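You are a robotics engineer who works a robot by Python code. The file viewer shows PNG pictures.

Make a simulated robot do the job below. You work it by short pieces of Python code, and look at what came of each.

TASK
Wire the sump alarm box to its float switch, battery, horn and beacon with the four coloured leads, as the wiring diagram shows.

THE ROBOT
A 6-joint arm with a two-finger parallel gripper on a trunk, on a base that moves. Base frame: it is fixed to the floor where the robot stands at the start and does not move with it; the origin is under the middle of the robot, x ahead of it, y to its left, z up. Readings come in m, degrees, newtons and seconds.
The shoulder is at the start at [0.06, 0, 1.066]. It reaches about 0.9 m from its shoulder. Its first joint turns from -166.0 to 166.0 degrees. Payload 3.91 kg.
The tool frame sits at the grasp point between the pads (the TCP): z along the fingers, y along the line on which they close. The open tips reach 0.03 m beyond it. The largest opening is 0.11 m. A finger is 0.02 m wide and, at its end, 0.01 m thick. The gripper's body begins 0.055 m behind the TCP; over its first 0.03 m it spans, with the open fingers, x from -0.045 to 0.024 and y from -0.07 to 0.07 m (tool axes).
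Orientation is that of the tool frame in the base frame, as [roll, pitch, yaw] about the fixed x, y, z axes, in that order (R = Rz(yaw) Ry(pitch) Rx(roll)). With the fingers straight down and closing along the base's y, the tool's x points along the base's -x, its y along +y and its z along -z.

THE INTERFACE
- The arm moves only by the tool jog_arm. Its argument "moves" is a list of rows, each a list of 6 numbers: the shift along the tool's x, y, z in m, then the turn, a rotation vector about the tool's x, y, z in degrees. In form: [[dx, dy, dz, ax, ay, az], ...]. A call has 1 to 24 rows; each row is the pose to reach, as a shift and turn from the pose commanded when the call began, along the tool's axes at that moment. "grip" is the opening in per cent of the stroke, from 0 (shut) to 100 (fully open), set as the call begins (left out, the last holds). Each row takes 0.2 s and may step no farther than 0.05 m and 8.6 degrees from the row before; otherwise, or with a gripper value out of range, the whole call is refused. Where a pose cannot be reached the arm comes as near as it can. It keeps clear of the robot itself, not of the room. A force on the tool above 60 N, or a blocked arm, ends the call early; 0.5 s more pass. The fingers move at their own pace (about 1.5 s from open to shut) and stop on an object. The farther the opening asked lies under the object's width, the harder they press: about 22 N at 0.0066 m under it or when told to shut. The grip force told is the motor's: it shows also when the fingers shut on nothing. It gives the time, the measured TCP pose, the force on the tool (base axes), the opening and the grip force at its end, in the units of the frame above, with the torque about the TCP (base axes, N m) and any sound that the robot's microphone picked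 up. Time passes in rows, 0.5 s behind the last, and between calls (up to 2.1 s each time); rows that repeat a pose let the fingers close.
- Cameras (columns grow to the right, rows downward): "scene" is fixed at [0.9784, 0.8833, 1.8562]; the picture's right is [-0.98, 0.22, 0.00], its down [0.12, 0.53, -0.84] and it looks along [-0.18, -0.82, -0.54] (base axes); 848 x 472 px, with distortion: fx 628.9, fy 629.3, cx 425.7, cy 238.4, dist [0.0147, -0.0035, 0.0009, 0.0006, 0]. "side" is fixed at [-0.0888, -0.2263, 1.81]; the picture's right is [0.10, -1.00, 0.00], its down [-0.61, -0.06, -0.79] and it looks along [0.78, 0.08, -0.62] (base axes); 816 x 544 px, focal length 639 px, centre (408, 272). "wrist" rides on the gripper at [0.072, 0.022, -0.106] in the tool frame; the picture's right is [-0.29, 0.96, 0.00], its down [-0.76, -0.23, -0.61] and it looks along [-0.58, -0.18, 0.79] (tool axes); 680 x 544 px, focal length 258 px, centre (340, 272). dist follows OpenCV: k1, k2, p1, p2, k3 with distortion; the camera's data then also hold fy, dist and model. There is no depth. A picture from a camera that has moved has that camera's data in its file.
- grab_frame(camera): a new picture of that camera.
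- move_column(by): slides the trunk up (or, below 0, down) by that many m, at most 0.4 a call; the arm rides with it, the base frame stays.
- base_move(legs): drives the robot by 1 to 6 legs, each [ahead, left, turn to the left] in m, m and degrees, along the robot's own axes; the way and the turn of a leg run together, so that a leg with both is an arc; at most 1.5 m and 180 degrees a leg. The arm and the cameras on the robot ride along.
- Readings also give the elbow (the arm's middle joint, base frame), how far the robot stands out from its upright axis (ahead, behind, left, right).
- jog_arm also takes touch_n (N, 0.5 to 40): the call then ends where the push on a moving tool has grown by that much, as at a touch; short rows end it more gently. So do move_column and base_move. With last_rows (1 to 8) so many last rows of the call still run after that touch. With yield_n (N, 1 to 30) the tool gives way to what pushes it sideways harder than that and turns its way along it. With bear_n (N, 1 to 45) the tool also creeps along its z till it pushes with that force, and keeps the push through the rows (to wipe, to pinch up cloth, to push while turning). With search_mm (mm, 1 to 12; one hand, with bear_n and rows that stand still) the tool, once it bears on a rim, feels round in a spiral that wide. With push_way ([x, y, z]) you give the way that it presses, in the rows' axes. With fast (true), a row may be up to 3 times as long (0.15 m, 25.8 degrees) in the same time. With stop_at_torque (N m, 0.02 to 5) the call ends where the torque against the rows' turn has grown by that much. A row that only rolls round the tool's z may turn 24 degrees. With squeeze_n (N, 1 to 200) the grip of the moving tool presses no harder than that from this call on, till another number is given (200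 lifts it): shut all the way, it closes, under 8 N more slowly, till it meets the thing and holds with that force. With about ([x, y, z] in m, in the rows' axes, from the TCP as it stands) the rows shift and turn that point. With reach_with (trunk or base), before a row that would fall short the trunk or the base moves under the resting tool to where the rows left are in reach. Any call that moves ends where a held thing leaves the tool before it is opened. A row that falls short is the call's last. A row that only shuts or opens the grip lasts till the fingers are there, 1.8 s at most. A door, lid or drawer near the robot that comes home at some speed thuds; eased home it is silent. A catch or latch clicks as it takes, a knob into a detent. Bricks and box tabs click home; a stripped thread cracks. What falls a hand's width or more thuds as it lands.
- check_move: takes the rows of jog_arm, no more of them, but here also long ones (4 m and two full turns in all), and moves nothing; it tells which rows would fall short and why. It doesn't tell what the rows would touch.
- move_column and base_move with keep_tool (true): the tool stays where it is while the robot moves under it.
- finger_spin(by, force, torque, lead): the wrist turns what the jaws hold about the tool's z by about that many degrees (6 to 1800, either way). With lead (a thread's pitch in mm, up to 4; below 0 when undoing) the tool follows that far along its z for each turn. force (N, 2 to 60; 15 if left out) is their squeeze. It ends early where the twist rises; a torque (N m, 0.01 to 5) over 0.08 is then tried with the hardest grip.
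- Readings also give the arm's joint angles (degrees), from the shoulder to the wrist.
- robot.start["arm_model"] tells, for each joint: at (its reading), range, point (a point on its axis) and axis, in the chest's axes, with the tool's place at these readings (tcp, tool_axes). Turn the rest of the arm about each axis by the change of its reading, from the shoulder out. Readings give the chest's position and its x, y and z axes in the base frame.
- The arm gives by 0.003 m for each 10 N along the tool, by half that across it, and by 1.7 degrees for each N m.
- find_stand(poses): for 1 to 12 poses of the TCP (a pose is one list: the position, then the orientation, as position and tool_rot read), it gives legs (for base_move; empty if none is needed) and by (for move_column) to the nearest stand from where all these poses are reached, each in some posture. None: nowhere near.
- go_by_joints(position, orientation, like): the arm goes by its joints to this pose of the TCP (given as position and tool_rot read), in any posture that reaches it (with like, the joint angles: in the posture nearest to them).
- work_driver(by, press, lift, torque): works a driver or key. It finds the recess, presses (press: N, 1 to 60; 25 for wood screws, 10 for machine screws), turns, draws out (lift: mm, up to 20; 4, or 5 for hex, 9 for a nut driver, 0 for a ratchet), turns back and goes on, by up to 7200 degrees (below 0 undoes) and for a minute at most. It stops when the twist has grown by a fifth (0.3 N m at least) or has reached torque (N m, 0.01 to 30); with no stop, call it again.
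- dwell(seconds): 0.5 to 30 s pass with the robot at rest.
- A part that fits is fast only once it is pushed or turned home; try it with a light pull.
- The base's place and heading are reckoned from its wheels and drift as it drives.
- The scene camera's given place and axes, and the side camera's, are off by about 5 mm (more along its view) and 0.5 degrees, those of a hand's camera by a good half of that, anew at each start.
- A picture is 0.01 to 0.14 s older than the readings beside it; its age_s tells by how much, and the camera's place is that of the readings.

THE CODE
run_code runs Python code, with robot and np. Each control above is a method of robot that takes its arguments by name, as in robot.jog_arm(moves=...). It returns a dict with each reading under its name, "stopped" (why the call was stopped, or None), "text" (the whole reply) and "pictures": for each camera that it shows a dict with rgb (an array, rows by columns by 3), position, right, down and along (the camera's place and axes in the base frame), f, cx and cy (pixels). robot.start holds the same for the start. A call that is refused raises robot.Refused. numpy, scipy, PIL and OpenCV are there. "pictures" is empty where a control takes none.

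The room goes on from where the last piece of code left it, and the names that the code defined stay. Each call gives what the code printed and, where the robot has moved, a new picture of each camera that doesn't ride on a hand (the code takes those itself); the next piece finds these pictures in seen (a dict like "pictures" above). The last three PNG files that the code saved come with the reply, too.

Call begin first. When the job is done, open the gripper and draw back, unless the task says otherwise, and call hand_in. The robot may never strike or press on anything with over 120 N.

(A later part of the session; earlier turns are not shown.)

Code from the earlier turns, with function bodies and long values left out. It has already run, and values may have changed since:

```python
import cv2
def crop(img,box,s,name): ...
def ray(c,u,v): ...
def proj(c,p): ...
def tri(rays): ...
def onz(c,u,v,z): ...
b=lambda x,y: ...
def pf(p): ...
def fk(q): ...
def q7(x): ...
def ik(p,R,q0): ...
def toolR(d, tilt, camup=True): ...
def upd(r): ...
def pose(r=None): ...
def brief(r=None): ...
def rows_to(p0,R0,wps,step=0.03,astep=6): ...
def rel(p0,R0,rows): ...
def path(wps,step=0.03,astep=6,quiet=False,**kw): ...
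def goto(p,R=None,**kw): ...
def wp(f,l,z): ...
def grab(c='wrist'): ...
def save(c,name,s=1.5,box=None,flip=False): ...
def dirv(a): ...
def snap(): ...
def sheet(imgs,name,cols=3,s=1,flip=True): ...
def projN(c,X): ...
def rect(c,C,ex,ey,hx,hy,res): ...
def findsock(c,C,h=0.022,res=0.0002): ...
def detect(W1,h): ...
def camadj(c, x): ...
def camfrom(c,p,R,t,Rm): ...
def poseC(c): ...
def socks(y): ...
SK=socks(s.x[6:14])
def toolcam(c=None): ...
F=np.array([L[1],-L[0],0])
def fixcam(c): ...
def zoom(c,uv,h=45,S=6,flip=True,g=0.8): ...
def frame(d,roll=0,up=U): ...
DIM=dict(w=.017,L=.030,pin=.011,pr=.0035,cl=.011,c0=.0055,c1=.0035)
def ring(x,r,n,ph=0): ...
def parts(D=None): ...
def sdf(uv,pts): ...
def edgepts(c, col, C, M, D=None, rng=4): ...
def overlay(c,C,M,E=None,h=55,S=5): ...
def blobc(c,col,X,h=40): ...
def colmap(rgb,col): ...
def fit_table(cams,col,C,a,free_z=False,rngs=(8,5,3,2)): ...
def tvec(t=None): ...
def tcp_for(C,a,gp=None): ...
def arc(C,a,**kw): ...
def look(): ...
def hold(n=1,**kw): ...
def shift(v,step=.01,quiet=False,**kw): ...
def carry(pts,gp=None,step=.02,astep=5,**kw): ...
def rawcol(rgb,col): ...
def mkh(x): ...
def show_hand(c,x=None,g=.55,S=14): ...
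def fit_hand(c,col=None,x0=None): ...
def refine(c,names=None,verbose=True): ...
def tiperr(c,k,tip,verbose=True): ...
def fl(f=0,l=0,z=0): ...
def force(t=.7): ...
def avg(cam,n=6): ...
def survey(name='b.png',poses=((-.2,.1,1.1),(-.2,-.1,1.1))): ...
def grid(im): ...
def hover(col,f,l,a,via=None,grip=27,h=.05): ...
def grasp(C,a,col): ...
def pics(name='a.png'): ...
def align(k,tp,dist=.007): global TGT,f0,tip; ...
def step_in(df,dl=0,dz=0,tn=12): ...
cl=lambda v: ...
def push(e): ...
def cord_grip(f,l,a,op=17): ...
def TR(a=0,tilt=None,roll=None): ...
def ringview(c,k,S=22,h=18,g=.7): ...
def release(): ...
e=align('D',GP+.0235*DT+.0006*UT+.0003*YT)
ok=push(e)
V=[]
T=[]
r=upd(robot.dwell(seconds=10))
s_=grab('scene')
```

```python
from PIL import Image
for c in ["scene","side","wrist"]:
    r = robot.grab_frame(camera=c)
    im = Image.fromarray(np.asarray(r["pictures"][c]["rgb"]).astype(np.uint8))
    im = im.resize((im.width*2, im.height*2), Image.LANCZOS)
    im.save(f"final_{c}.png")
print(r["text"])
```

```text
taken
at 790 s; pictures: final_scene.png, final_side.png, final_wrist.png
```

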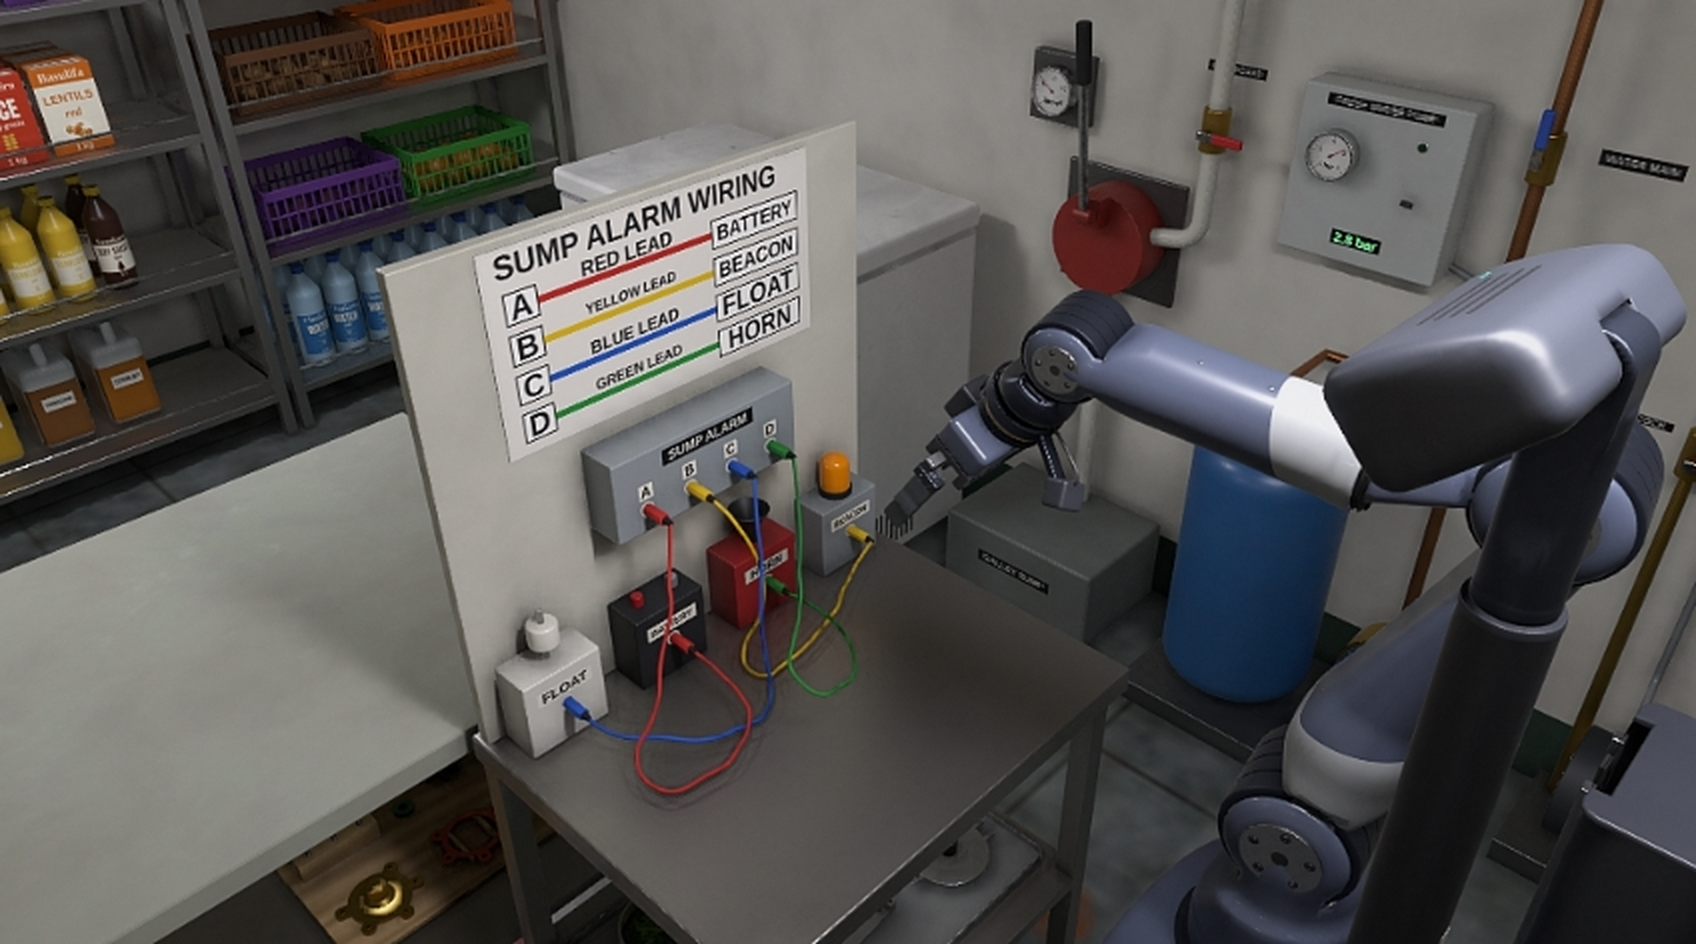

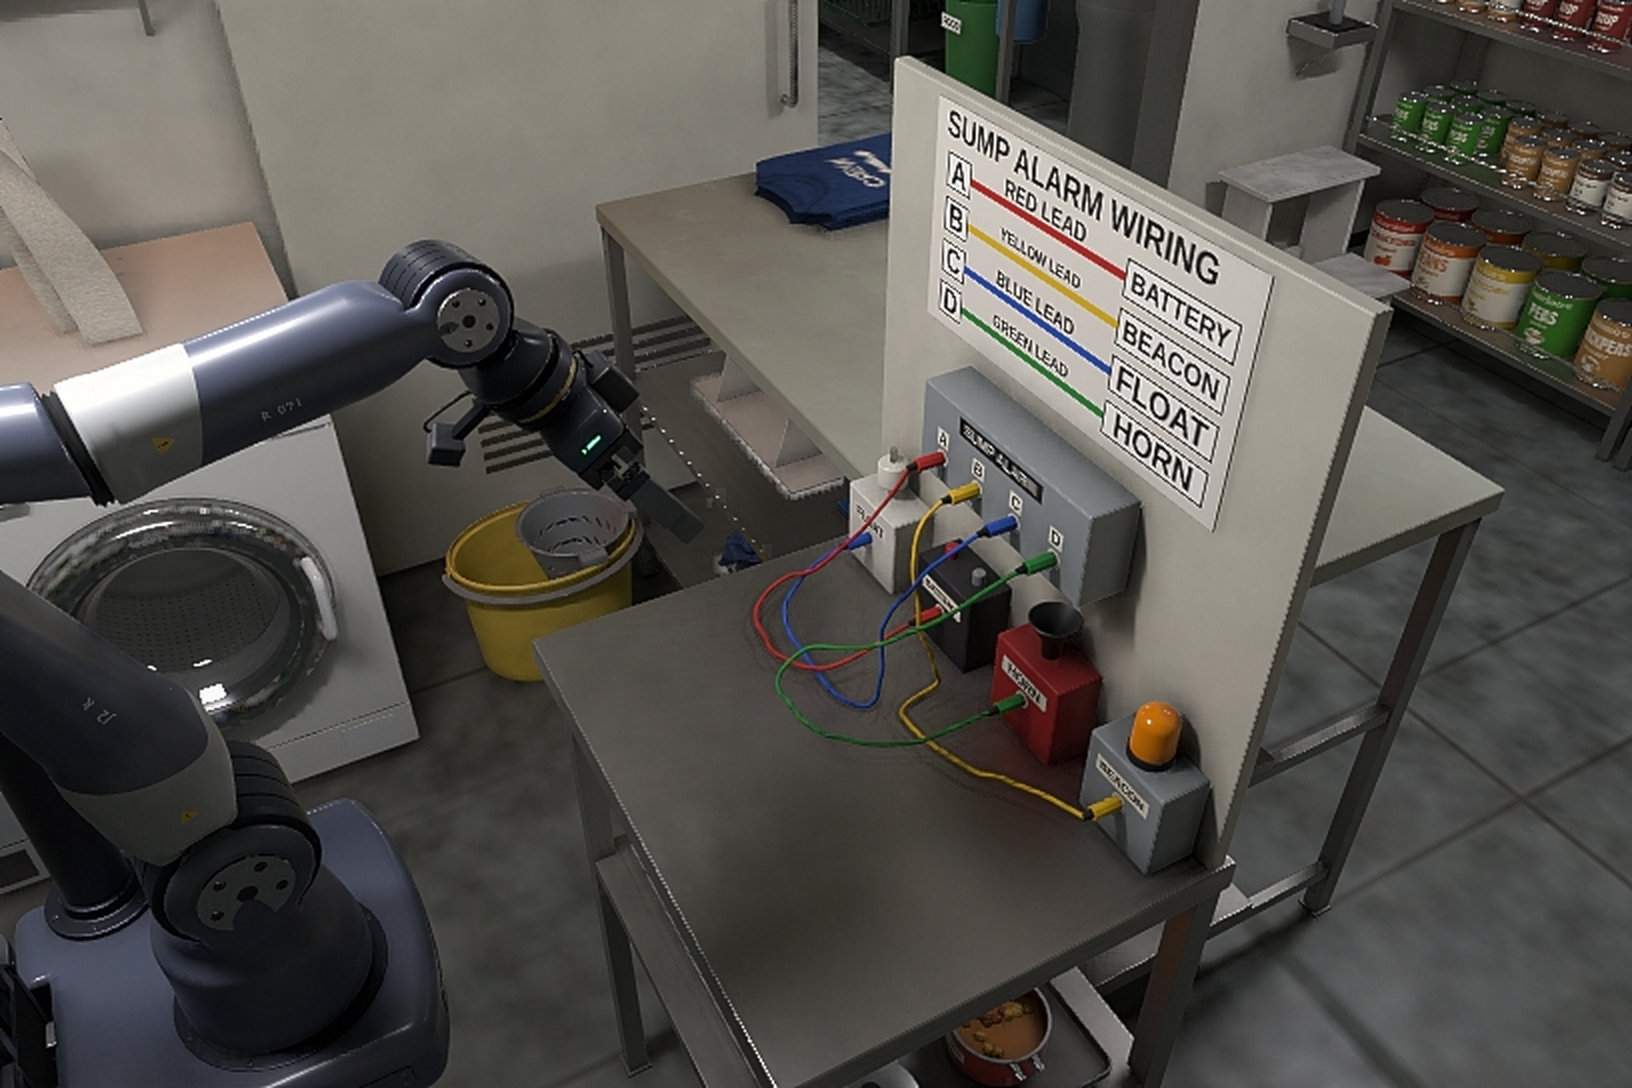

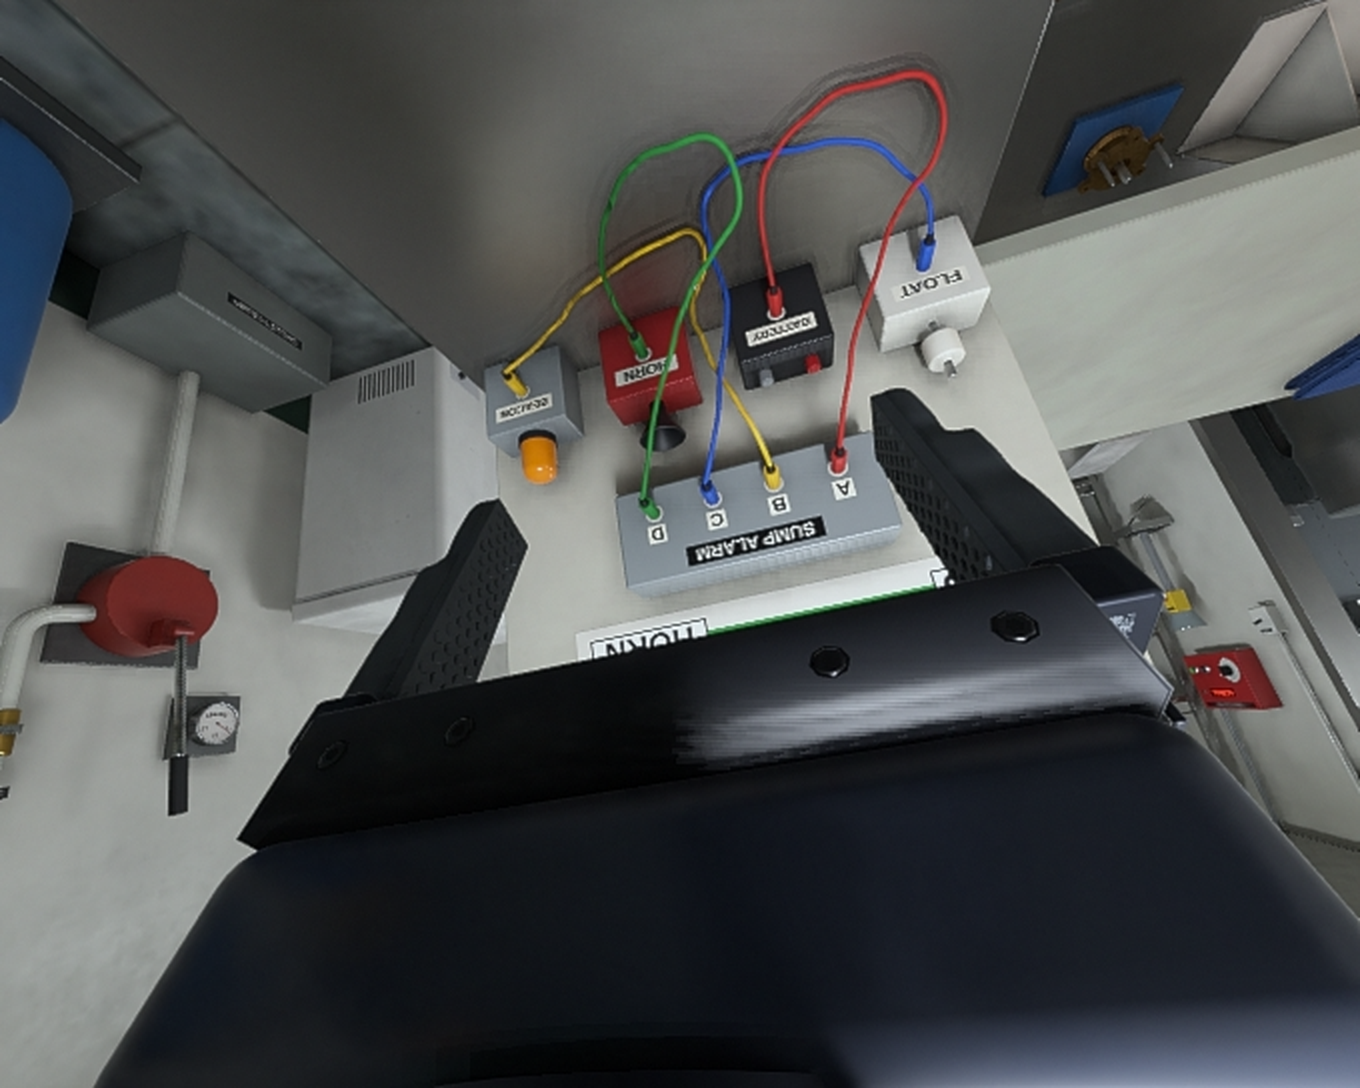

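Request:
hand_in()

```text
Handed in.
```

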